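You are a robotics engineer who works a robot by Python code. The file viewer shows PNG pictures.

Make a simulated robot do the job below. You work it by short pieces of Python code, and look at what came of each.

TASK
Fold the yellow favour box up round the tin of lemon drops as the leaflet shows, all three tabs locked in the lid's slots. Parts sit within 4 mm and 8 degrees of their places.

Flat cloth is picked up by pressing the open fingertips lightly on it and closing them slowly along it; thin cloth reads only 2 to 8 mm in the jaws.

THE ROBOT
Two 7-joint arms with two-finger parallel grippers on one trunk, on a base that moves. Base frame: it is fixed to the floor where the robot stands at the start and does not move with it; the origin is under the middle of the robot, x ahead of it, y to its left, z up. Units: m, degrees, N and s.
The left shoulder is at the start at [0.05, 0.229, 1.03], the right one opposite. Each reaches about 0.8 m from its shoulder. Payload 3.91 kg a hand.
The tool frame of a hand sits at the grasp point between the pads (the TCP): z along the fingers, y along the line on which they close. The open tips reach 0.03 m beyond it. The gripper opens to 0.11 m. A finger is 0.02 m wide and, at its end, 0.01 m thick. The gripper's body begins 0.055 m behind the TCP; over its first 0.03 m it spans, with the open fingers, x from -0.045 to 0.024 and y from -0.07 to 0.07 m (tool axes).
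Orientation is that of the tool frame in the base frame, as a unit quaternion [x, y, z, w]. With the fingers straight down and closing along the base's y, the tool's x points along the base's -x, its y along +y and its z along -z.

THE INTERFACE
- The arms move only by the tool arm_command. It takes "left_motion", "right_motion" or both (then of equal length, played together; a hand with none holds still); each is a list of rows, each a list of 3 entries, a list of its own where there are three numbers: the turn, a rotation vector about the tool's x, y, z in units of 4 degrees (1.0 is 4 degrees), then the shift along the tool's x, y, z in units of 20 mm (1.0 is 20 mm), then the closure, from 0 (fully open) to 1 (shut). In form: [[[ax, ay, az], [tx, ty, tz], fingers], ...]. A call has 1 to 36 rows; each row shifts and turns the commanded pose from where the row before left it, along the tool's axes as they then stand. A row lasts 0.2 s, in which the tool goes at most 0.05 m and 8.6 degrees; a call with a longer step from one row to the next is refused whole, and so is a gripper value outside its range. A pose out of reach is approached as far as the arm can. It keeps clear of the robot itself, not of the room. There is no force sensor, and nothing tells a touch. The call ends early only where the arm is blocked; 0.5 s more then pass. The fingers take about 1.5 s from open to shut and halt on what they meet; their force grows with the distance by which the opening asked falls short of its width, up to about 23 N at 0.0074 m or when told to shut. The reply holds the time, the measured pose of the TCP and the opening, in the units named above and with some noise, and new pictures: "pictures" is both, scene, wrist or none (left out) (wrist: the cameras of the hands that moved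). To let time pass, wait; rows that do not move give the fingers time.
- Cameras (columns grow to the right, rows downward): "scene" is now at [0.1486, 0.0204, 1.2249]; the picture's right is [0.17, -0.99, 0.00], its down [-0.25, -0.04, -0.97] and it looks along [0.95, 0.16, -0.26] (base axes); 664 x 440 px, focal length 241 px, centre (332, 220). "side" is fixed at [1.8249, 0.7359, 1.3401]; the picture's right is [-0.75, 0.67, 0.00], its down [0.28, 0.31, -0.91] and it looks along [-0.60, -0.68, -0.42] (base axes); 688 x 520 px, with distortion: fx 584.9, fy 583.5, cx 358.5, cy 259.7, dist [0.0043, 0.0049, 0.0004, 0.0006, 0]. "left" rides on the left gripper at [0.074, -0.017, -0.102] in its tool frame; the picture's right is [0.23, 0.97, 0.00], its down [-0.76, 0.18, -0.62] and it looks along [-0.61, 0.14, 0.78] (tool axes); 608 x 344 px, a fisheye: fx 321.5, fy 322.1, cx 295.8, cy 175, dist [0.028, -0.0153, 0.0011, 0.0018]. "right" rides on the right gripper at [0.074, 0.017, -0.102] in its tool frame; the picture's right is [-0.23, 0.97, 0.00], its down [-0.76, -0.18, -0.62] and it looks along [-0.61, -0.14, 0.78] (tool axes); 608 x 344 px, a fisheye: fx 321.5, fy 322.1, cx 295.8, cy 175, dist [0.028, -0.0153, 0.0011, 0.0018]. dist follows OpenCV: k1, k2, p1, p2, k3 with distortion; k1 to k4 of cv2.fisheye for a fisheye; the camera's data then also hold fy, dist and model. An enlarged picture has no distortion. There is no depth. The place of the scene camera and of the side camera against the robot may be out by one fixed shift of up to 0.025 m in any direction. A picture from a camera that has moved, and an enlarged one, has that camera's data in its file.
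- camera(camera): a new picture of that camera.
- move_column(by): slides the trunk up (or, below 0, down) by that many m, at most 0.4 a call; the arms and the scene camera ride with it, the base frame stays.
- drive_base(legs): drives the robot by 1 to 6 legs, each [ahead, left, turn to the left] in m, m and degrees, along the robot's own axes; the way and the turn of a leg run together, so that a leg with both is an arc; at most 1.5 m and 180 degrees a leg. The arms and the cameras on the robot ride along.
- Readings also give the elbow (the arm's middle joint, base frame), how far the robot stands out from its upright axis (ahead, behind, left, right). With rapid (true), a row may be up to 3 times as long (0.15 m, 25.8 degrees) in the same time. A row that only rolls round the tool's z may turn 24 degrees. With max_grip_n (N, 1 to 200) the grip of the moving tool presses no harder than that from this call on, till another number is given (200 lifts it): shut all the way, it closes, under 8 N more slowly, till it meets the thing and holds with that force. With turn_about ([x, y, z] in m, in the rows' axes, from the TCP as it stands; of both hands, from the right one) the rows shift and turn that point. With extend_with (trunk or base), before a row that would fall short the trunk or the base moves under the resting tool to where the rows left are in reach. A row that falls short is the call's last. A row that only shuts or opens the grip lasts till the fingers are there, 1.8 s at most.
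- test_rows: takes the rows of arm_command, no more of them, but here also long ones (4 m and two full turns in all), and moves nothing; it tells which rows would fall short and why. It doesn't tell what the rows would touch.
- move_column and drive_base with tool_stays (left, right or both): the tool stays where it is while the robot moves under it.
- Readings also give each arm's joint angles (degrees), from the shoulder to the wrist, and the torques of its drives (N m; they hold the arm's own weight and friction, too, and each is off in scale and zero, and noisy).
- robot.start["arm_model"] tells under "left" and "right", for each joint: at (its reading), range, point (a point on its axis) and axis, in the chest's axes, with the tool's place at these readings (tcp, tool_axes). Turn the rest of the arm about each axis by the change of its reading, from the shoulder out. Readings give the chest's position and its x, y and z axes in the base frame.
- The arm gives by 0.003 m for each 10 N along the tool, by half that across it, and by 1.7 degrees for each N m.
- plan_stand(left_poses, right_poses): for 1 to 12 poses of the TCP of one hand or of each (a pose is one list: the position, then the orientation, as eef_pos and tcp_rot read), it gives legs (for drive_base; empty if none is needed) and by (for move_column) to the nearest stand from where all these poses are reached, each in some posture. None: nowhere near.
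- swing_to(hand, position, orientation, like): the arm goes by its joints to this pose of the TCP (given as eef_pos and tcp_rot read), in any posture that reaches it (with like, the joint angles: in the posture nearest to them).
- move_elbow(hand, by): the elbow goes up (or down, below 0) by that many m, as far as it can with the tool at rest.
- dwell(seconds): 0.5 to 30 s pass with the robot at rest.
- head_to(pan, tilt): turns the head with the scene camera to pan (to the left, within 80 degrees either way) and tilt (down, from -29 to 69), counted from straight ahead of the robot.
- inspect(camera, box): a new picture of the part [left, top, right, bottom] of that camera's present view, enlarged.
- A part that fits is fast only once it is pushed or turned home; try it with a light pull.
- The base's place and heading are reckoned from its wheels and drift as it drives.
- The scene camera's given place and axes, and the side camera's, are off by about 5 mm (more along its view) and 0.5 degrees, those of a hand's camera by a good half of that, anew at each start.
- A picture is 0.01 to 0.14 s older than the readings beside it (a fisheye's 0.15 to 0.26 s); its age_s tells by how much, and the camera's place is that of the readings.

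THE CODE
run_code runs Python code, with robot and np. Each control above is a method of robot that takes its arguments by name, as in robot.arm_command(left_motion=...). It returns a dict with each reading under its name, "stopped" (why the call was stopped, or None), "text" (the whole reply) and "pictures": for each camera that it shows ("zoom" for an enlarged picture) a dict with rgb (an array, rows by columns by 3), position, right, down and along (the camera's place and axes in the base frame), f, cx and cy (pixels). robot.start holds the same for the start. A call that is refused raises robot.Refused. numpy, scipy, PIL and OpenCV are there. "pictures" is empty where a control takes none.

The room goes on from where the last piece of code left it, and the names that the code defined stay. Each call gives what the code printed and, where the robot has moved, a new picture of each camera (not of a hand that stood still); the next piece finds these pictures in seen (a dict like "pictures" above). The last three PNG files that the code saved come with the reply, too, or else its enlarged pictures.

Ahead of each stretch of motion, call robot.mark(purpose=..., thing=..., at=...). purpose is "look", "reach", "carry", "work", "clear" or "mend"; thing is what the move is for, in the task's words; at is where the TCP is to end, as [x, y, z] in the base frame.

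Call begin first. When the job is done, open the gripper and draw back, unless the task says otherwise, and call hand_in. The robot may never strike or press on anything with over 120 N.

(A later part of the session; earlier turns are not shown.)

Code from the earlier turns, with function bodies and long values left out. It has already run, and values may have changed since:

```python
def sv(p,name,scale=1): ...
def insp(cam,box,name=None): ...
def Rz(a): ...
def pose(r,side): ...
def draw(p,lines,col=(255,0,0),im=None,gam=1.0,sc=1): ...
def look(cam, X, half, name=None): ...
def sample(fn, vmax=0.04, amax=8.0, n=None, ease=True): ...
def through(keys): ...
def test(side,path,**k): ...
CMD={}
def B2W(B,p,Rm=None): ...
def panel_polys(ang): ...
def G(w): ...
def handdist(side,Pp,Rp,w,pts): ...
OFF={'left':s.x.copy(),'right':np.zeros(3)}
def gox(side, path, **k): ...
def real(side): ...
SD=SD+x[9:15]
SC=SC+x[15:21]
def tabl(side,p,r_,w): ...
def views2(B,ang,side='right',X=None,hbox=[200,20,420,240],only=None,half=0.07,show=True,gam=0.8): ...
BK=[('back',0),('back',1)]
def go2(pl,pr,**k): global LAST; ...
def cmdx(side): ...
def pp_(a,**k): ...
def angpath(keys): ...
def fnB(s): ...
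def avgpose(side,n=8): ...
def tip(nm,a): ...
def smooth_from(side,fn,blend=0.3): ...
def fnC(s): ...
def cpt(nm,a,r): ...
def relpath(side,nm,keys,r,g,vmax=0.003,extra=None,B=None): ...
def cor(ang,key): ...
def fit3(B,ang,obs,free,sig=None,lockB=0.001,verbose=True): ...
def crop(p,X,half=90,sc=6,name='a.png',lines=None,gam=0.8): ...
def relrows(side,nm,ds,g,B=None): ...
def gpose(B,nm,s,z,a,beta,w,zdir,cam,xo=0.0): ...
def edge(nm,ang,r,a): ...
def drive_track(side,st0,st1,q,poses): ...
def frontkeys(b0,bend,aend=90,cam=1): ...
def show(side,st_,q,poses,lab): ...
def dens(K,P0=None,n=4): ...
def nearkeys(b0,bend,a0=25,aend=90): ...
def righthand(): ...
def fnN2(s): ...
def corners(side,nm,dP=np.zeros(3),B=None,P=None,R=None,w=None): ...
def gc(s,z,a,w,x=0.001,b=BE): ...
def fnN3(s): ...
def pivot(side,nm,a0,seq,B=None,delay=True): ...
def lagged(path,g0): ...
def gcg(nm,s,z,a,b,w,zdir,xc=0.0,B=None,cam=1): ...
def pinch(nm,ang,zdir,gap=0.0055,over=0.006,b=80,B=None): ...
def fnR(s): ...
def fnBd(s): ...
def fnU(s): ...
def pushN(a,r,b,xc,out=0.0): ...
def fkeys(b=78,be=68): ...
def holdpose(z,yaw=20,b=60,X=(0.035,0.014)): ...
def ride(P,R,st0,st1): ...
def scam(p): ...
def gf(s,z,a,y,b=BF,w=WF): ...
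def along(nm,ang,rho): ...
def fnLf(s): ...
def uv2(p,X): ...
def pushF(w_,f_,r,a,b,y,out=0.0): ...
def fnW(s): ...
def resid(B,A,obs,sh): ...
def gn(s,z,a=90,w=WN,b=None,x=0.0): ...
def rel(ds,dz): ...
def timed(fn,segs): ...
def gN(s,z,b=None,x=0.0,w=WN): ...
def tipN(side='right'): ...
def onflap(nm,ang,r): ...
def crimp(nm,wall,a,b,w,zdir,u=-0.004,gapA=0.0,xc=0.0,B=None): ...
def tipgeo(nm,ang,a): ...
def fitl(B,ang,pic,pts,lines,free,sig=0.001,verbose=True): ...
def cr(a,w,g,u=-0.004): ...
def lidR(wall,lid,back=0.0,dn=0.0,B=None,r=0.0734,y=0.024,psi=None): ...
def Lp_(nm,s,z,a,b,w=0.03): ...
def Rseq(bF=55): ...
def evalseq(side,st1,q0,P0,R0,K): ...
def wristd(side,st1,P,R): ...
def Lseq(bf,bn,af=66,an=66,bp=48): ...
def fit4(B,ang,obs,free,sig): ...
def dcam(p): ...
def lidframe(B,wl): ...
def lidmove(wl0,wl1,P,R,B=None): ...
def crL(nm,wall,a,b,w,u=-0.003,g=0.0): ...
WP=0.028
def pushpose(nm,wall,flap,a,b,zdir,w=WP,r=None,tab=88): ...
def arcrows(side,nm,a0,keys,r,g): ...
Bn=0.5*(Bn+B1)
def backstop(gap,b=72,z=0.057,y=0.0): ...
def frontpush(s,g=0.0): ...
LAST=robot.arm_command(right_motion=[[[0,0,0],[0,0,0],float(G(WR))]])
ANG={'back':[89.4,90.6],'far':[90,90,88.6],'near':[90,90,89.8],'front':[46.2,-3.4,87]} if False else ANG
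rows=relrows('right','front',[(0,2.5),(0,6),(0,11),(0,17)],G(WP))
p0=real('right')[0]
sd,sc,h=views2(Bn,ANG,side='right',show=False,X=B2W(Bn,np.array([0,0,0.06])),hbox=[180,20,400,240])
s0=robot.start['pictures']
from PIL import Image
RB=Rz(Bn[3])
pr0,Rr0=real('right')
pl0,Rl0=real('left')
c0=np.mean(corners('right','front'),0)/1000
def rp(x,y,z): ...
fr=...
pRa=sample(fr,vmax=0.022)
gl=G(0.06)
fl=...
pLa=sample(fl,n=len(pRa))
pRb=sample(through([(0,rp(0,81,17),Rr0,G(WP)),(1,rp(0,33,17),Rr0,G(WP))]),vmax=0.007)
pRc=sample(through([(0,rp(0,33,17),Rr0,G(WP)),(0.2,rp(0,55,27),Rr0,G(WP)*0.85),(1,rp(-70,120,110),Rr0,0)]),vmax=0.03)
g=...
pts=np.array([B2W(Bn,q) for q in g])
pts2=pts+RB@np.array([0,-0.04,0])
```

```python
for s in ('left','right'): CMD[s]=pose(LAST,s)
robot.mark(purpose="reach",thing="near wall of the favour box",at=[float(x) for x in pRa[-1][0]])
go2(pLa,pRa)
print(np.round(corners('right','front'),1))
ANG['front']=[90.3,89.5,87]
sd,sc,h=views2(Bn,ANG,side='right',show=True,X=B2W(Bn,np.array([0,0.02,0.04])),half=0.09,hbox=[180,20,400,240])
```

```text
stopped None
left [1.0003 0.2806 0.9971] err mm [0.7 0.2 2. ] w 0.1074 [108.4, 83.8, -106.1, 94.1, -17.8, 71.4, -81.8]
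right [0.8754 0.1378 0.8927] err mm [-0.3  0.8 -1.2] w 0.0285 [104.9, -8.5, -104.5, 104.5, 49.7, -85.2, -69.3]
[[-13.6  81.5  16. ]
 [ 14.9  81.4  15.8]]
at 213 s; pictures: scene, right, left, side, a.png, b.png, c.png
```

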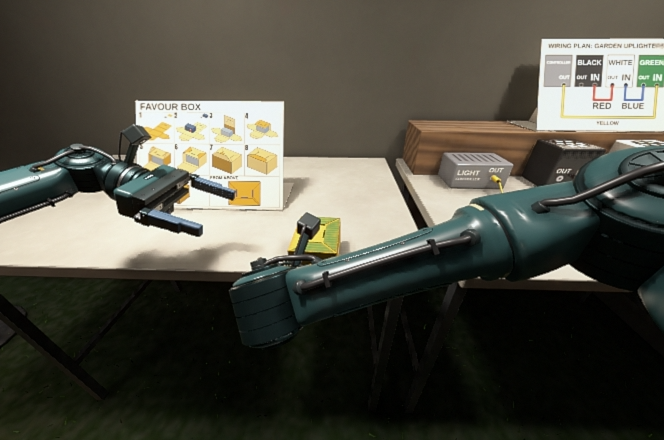

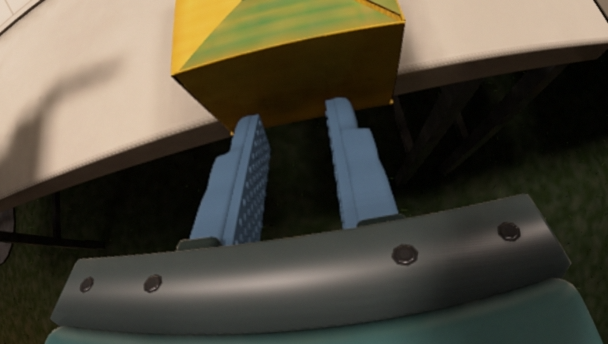

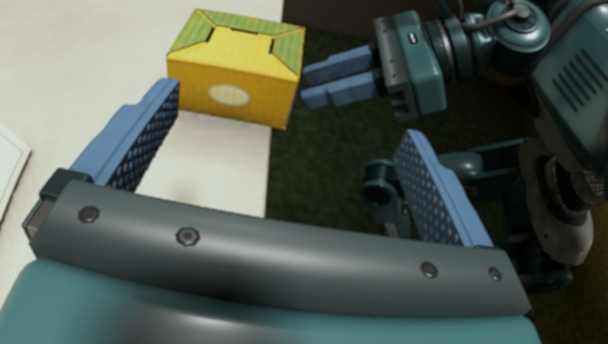

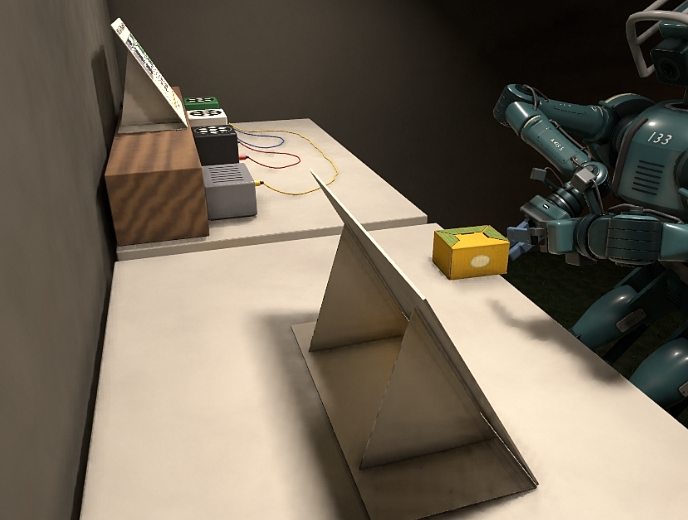

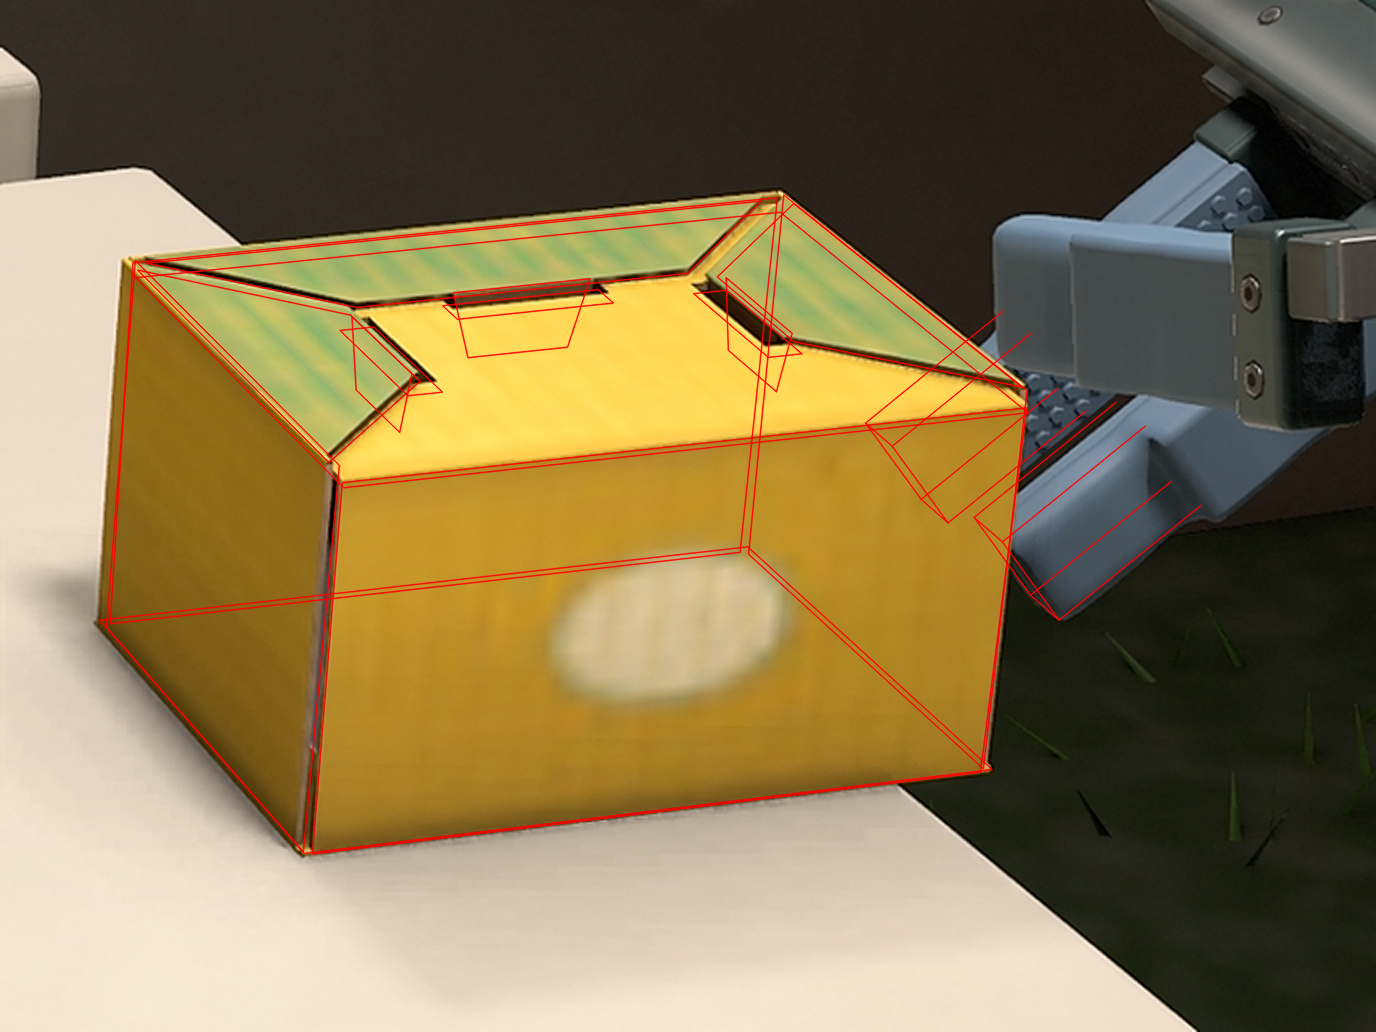

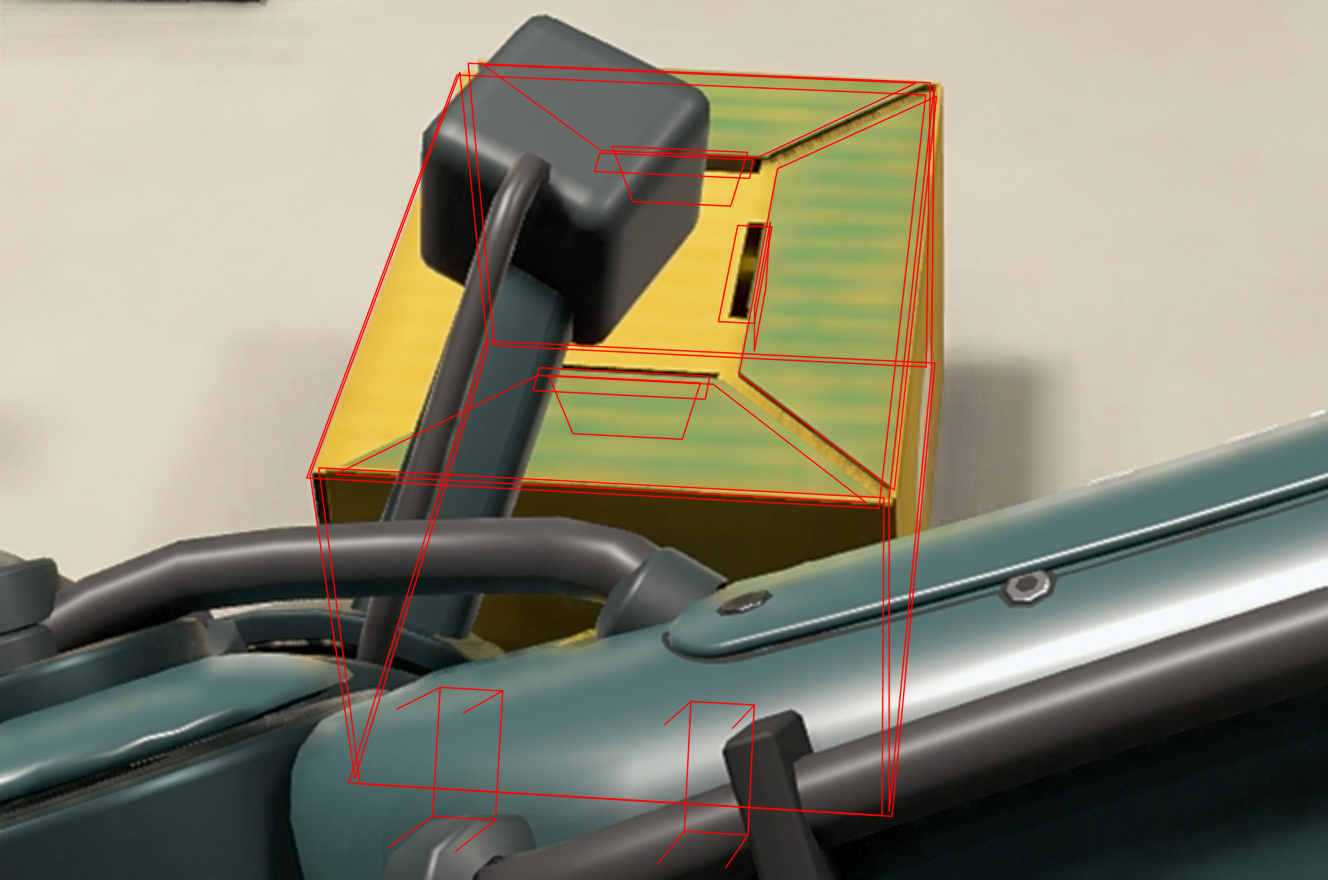

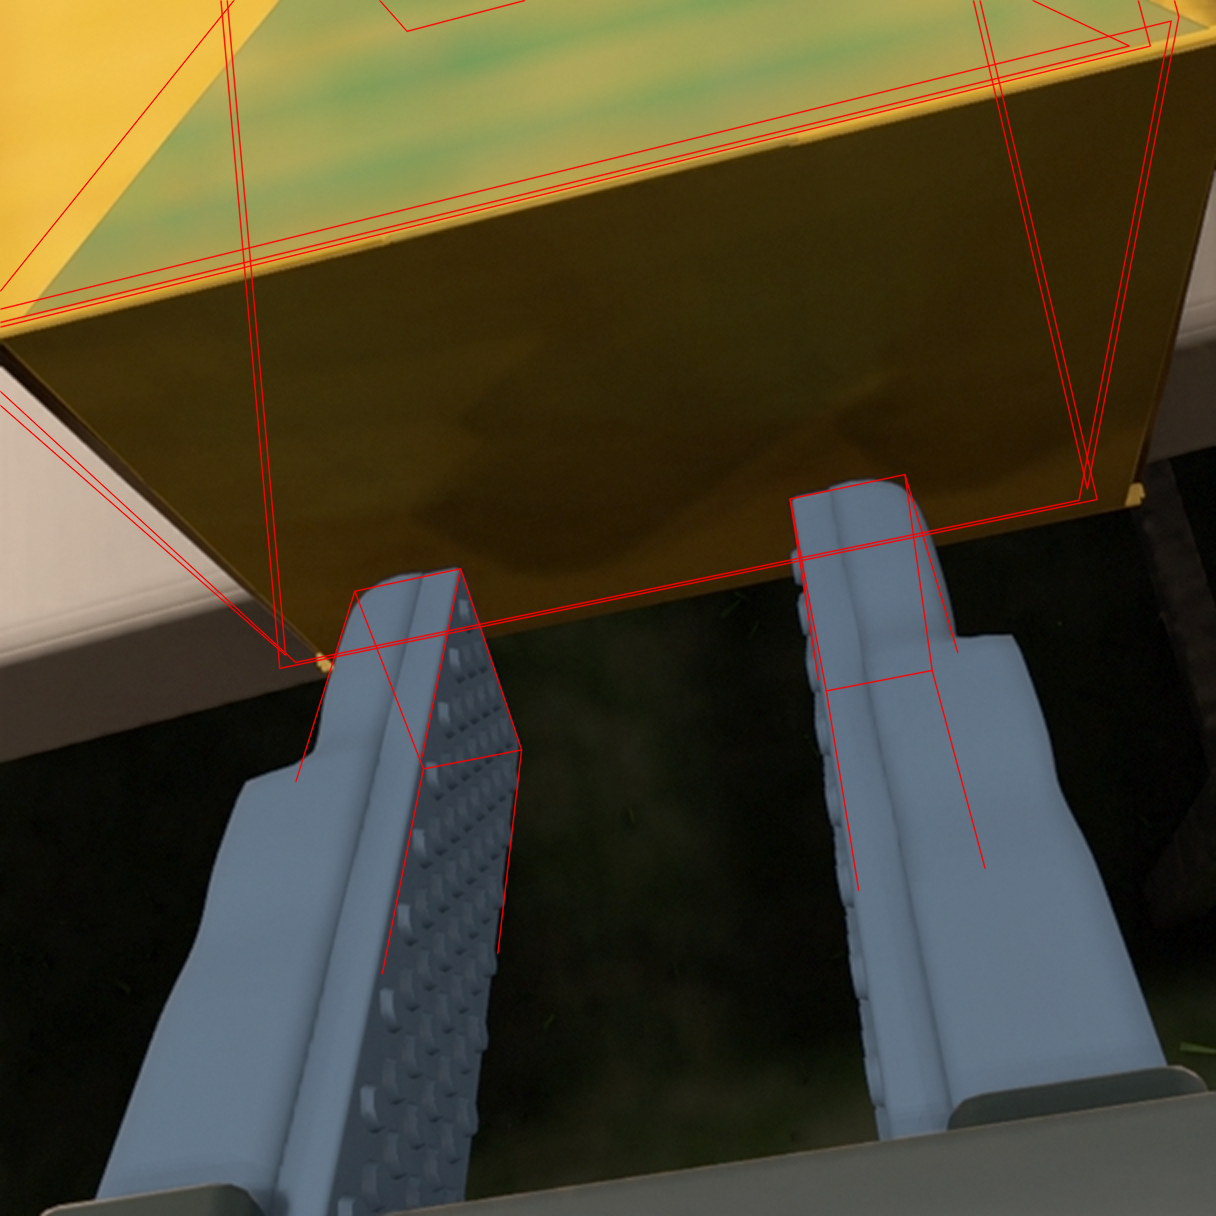

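```python
pRb=sample(through([(0,rp(0,81,17),Rr0,G(WP)),(0.15,rp(-3,75,17),Rr0,G(WP)),(1,rp(-3,33,17),Rr0,G(WP))]),vmax=0.0065)
pRc=sample(through([(0,rp(-3,33,17),Rr0,G(WP)),(0.2,rp(-3,55,27),Rr0,G(WP)*0.85),(1,rp(-70,120,110),Rr0,0)]),vmax=0.028)
robot.mark(purpose="carry",thing="favour box, fully onto the table",at=[float(x) for x in pRb[-1][0]])
gox('right',pRb)
robot.mark(purpose="clear",thing="favour box",at=[float(x) for x in pRc[-1][0]])
gox('right',pRc)
Bf=Bn.copy(); Bf[:2]+=(RB@np.array([0,-0.040,0]))[:2]
X=B2W(Bf,np.array([0,0,0.04]))
sd=dcam(look('side',X-SD[:3],0.08)); sc=scam(look('scene',X-SC[:3],0.08))
sv(draw(sd,[],sc=2,gam=0.7),'a.png'); sv(draw(sc,[],sc=2,gam=0.7),'b.png')
```

```text
right rows 9 stopped None t 215.0 P [0.9174 0.1127 0.894 ] err mm [ 0.2 -0.   0.1] deg [-0.1 -0.1  0.1] w 0.0285 q [103.7, -7.5, -105.6, 96.1, 49.1, -78.9, -75.8]
right rows 7 stopped None t 216.8 P [0.8102 0.0928 0.9864] err mm [ 0.9  0.8 -0.5] deg [ 0.5  0.1 -0.2] w 0.1097 q [116.0, 7.1, -93.3, 120.5, 62.5, -90.2, -73.5]
at 217 s; pictures: scene, right, side, a.png, b.png
```

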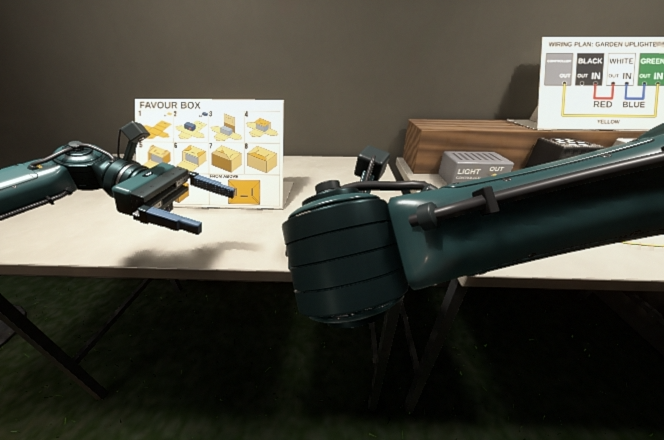

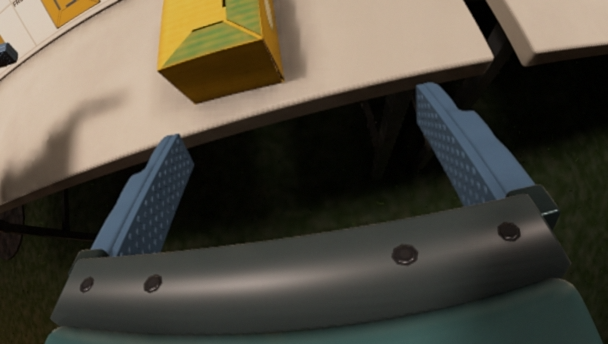

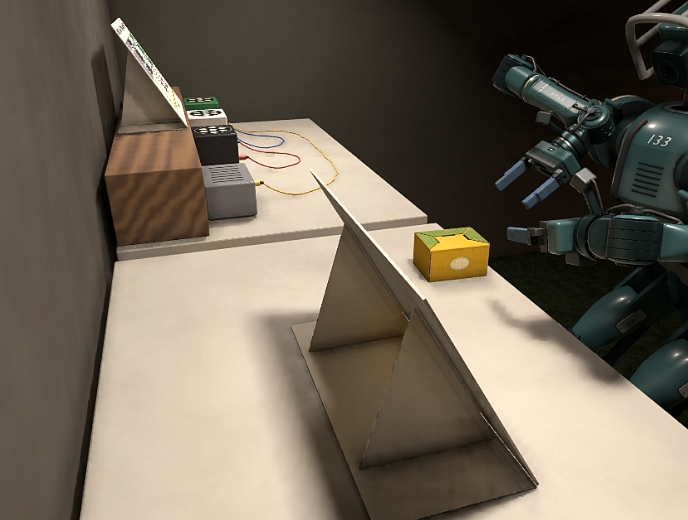

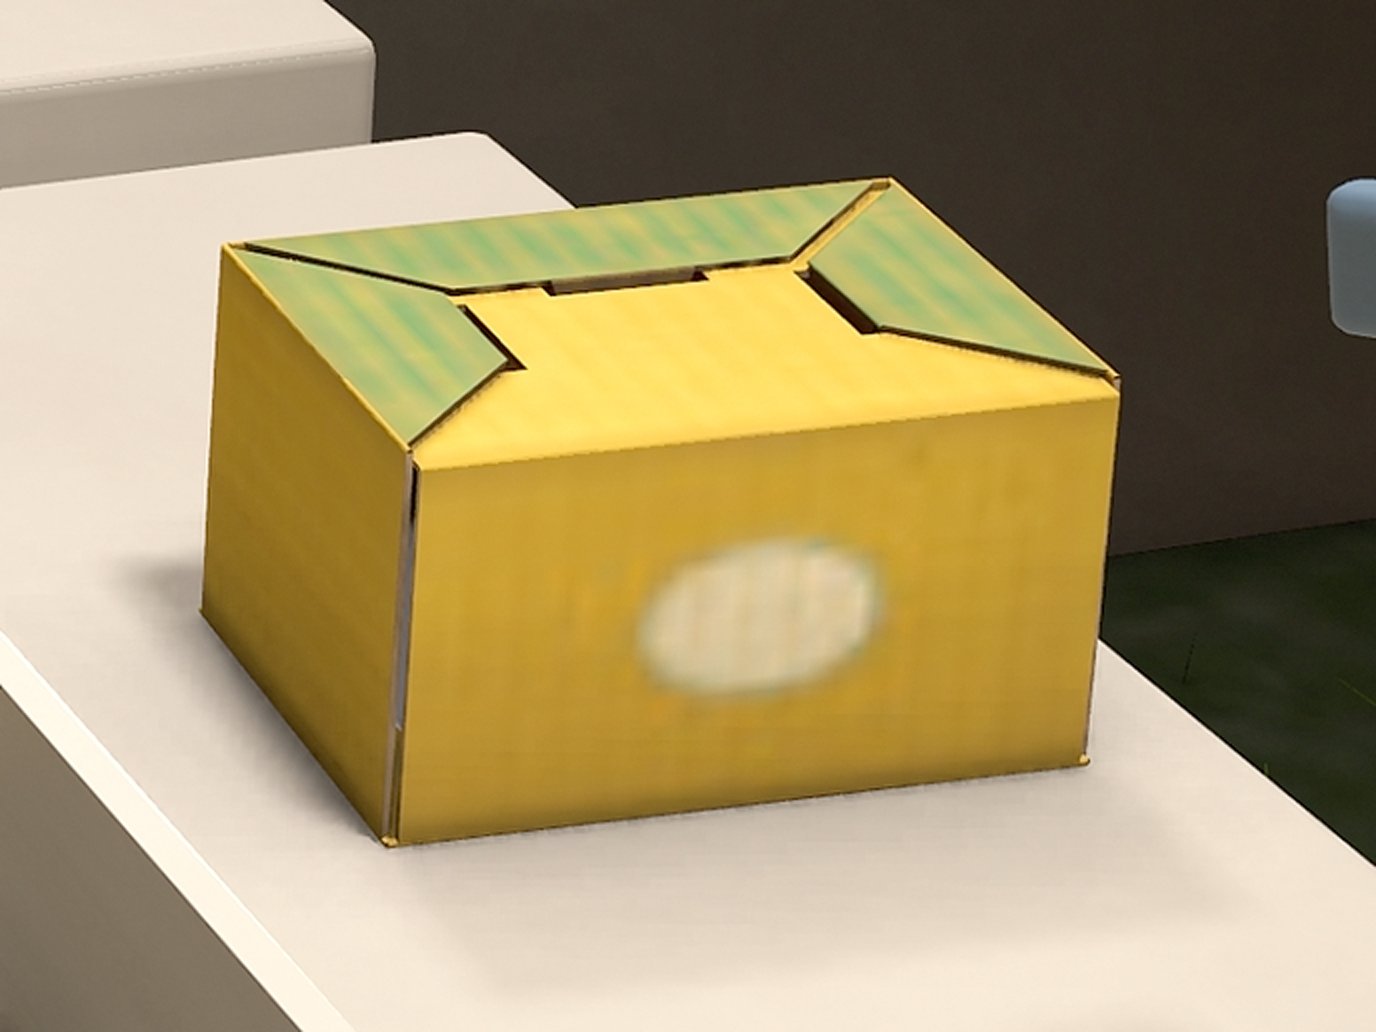

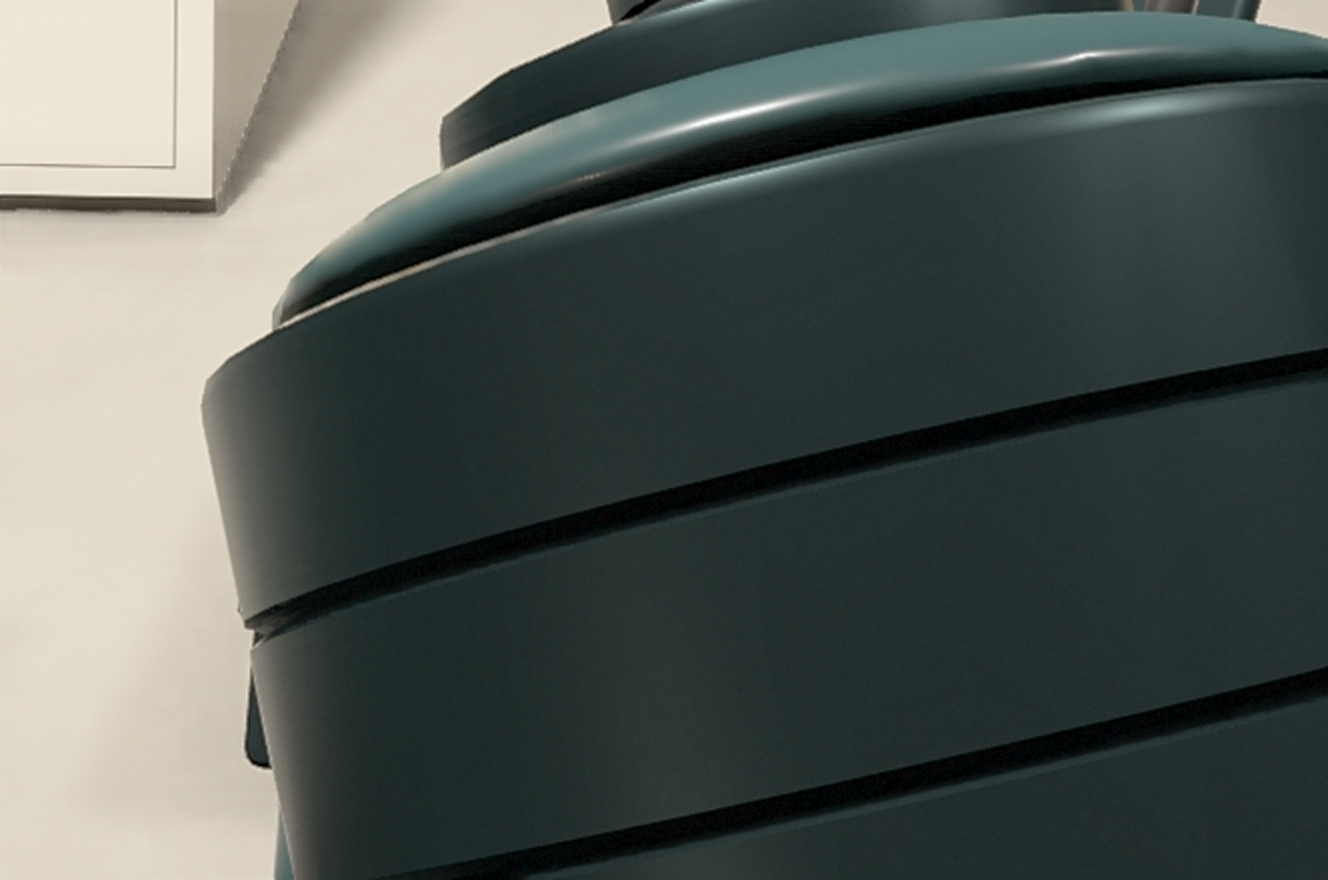

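```python
LAST=robot.dwell(seconds=3)
sd=dcam(look('side',X-SD[:3],0.08))
sv(draw(sd,[],sc=2,gam=0.7),'a.png')
obsS={('sF',0):(553,295),('sF',3):(709,279),('sf',0):(526,368),('sn',1):(795,271),('sn',0):(864,333),('back1',3,'o'):(420,469),('back1',0,'o'):(1118,396),
('front1',0,'o'):(246,242),('front1',1,'o'):(448,289),('front1',2,'o'):(792,256),('front1',3,'o'):(872,180),
('far1',0,'o'):(412,440),('far1',1,'o'):(505,362),('near1',1,'o'):(809,264),('near1',2,'o'):(882,326),('near1',3,'o'):(1110,372),
('far0',3,'o'):(201,611),('far0',0,'o'):(385,843),('back0',0,'o'):(1087,764)}
pp=panel_polys(ANG)
print({k:np.round(np.array(pp[k])*1000).tolist() for k in ('far0','back0','near1','far1')})
try:
    Bq,Aq,shq=fit3(Bf,ANG,[(sd,obsS)],[('front',0),('front',1),('far',0),('far',1),('near',0),('near',1)]+BK,sig=[0.0005],lockB=0.01)
except Exception as e: print(e)
now=robot.camera(camera='side')['pictures']['side']['rgb']
a=np.array(robot.start['pictures']['side']['rgb'],np.uint8); b=np.array(now,np.uint8)
Image.fromarray(np.hstack([a,b])).save('b.png')
hl=insp('left',[90,0,310,150]); Image.fromarray(np.array(hl['rgb'],np.uint8)).resize((hl['rgb'].shape[1]*2,hl['rgb'].shape[0]*2)).save('c.png')
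```

```text
{'far0': [[44.0, -60.0, -1.0], [44.0, -59.0, 67.0], [-44.0, -59.0, 67.0], [-44.0, -60.0, -1.0]], 'back0': [[45.0, 59.0, -1.0], [45.0, 59.0, 65.0], [45.0, -59.0, 65.0], [45.0, -59.0, -1.0]], 'near1': [[-41.0, 60.0, 67.0], [-14.0, 33.0, 67.0], [14.0, 33.0, 67.0], [41.0, 60.0, 67.0]], 'far1': [[41.0, -60.0, 67.0], [14.0, -33.0, 67.0], [-14.0, -33.0, 67.0], [-41.0, -60.0, 67.0]]}
B [ 0.9963  0.0698  0.8492 62.9145] {'back': [90.1, 89.7], 'front': [90.4, 90.6, 87.0], 'near': [91.5, 90.8, 89.8], 'far': [90.9, 89.8, 88.6]} maxres 2.4 shift(box) [[0.0, 0.0, -0.3]]
at 220 s; pictures: scene, side, a.png, b.png, c.png
```

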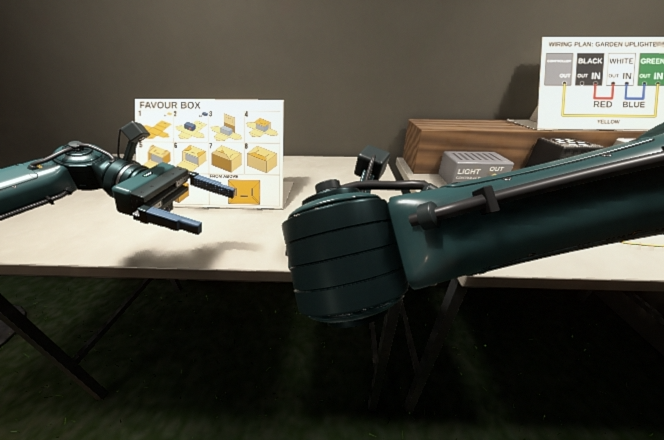

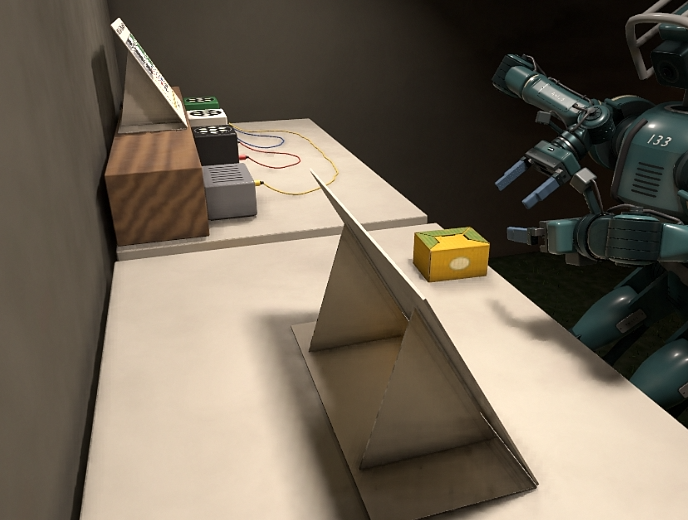

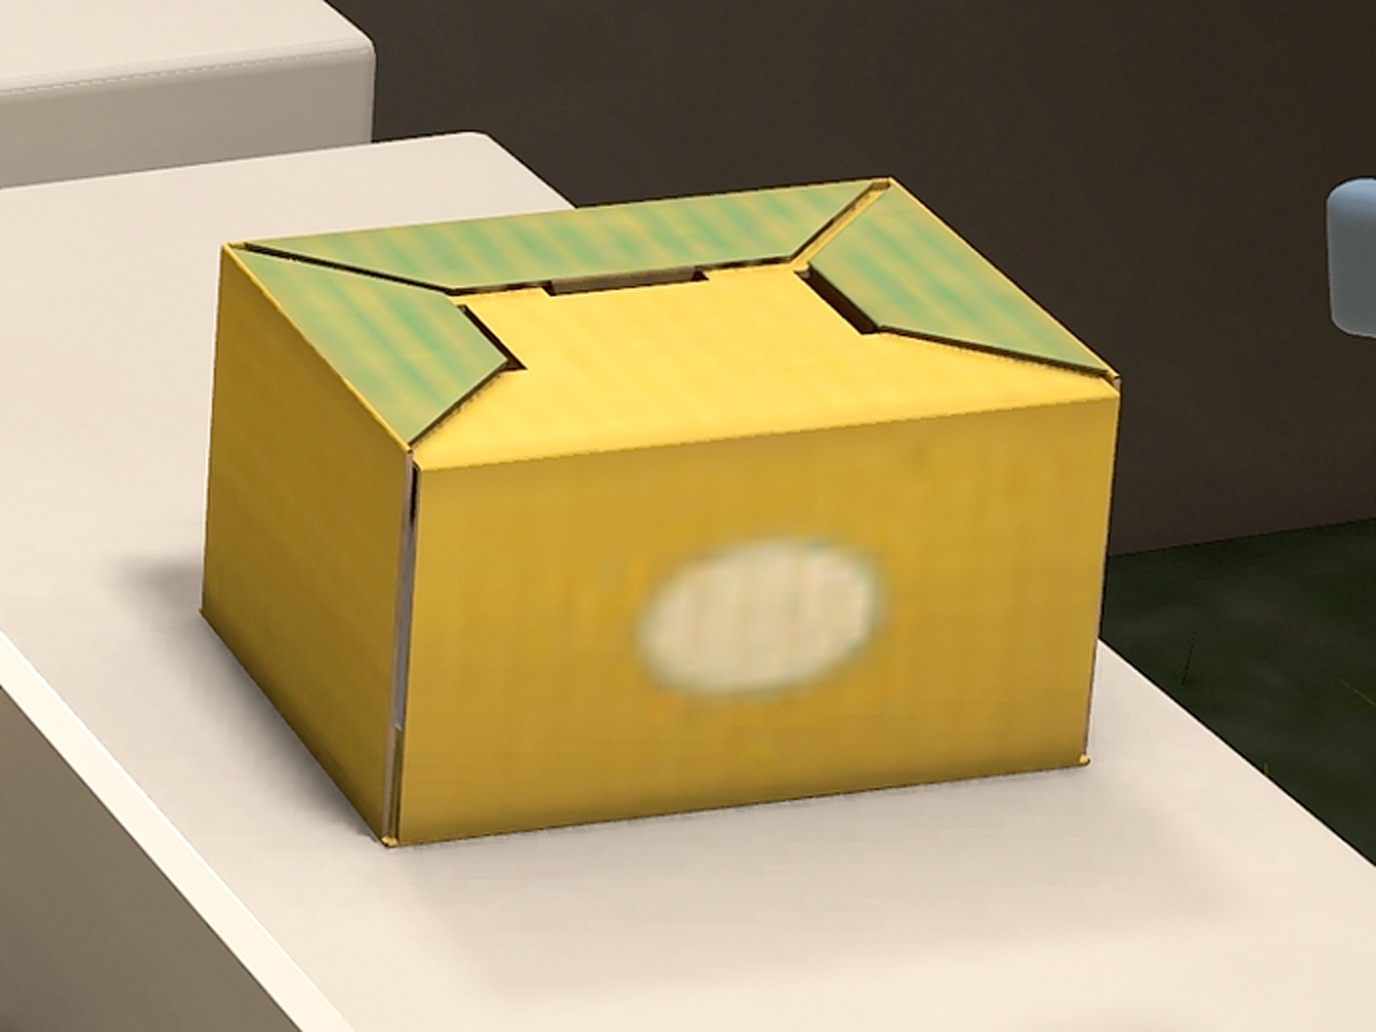

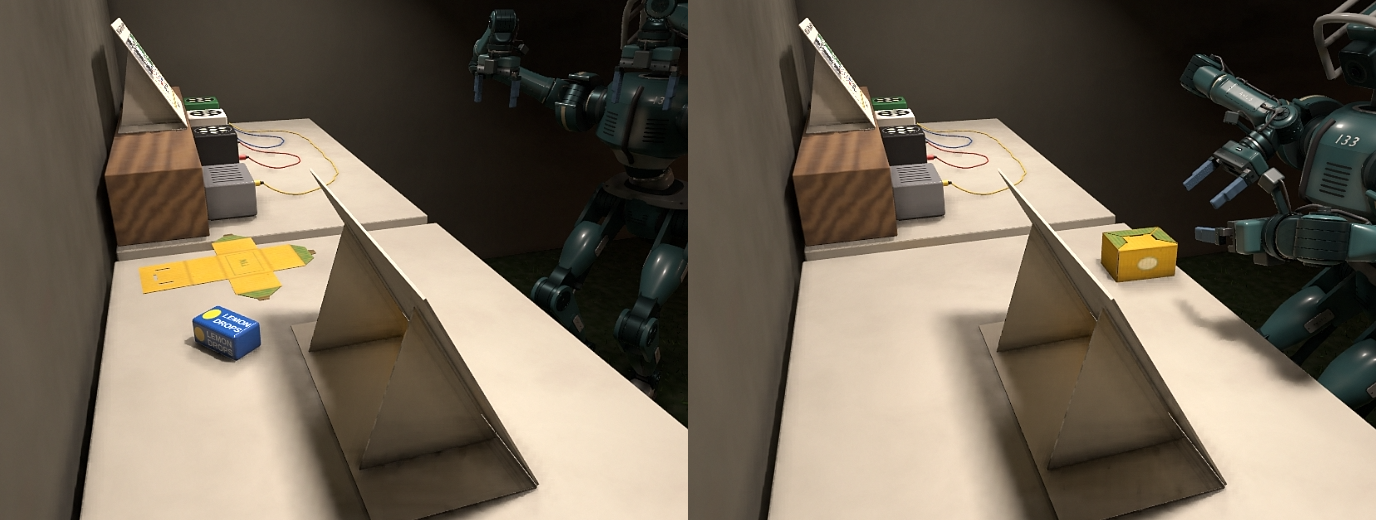

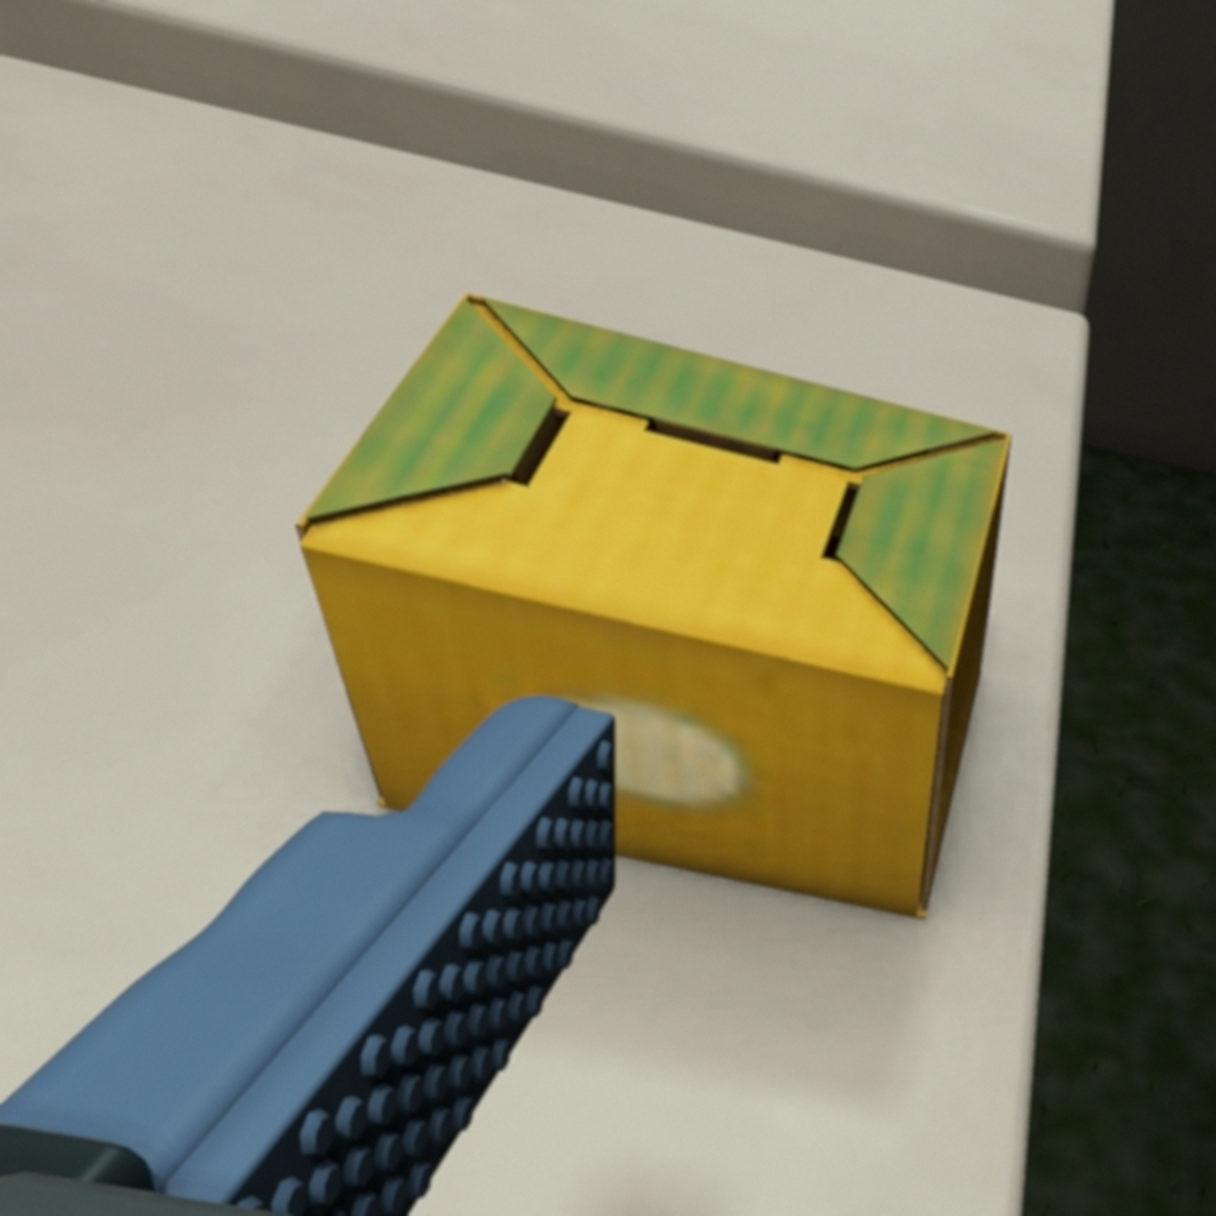

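Request:
hand_in()

```text
Handed in.
```

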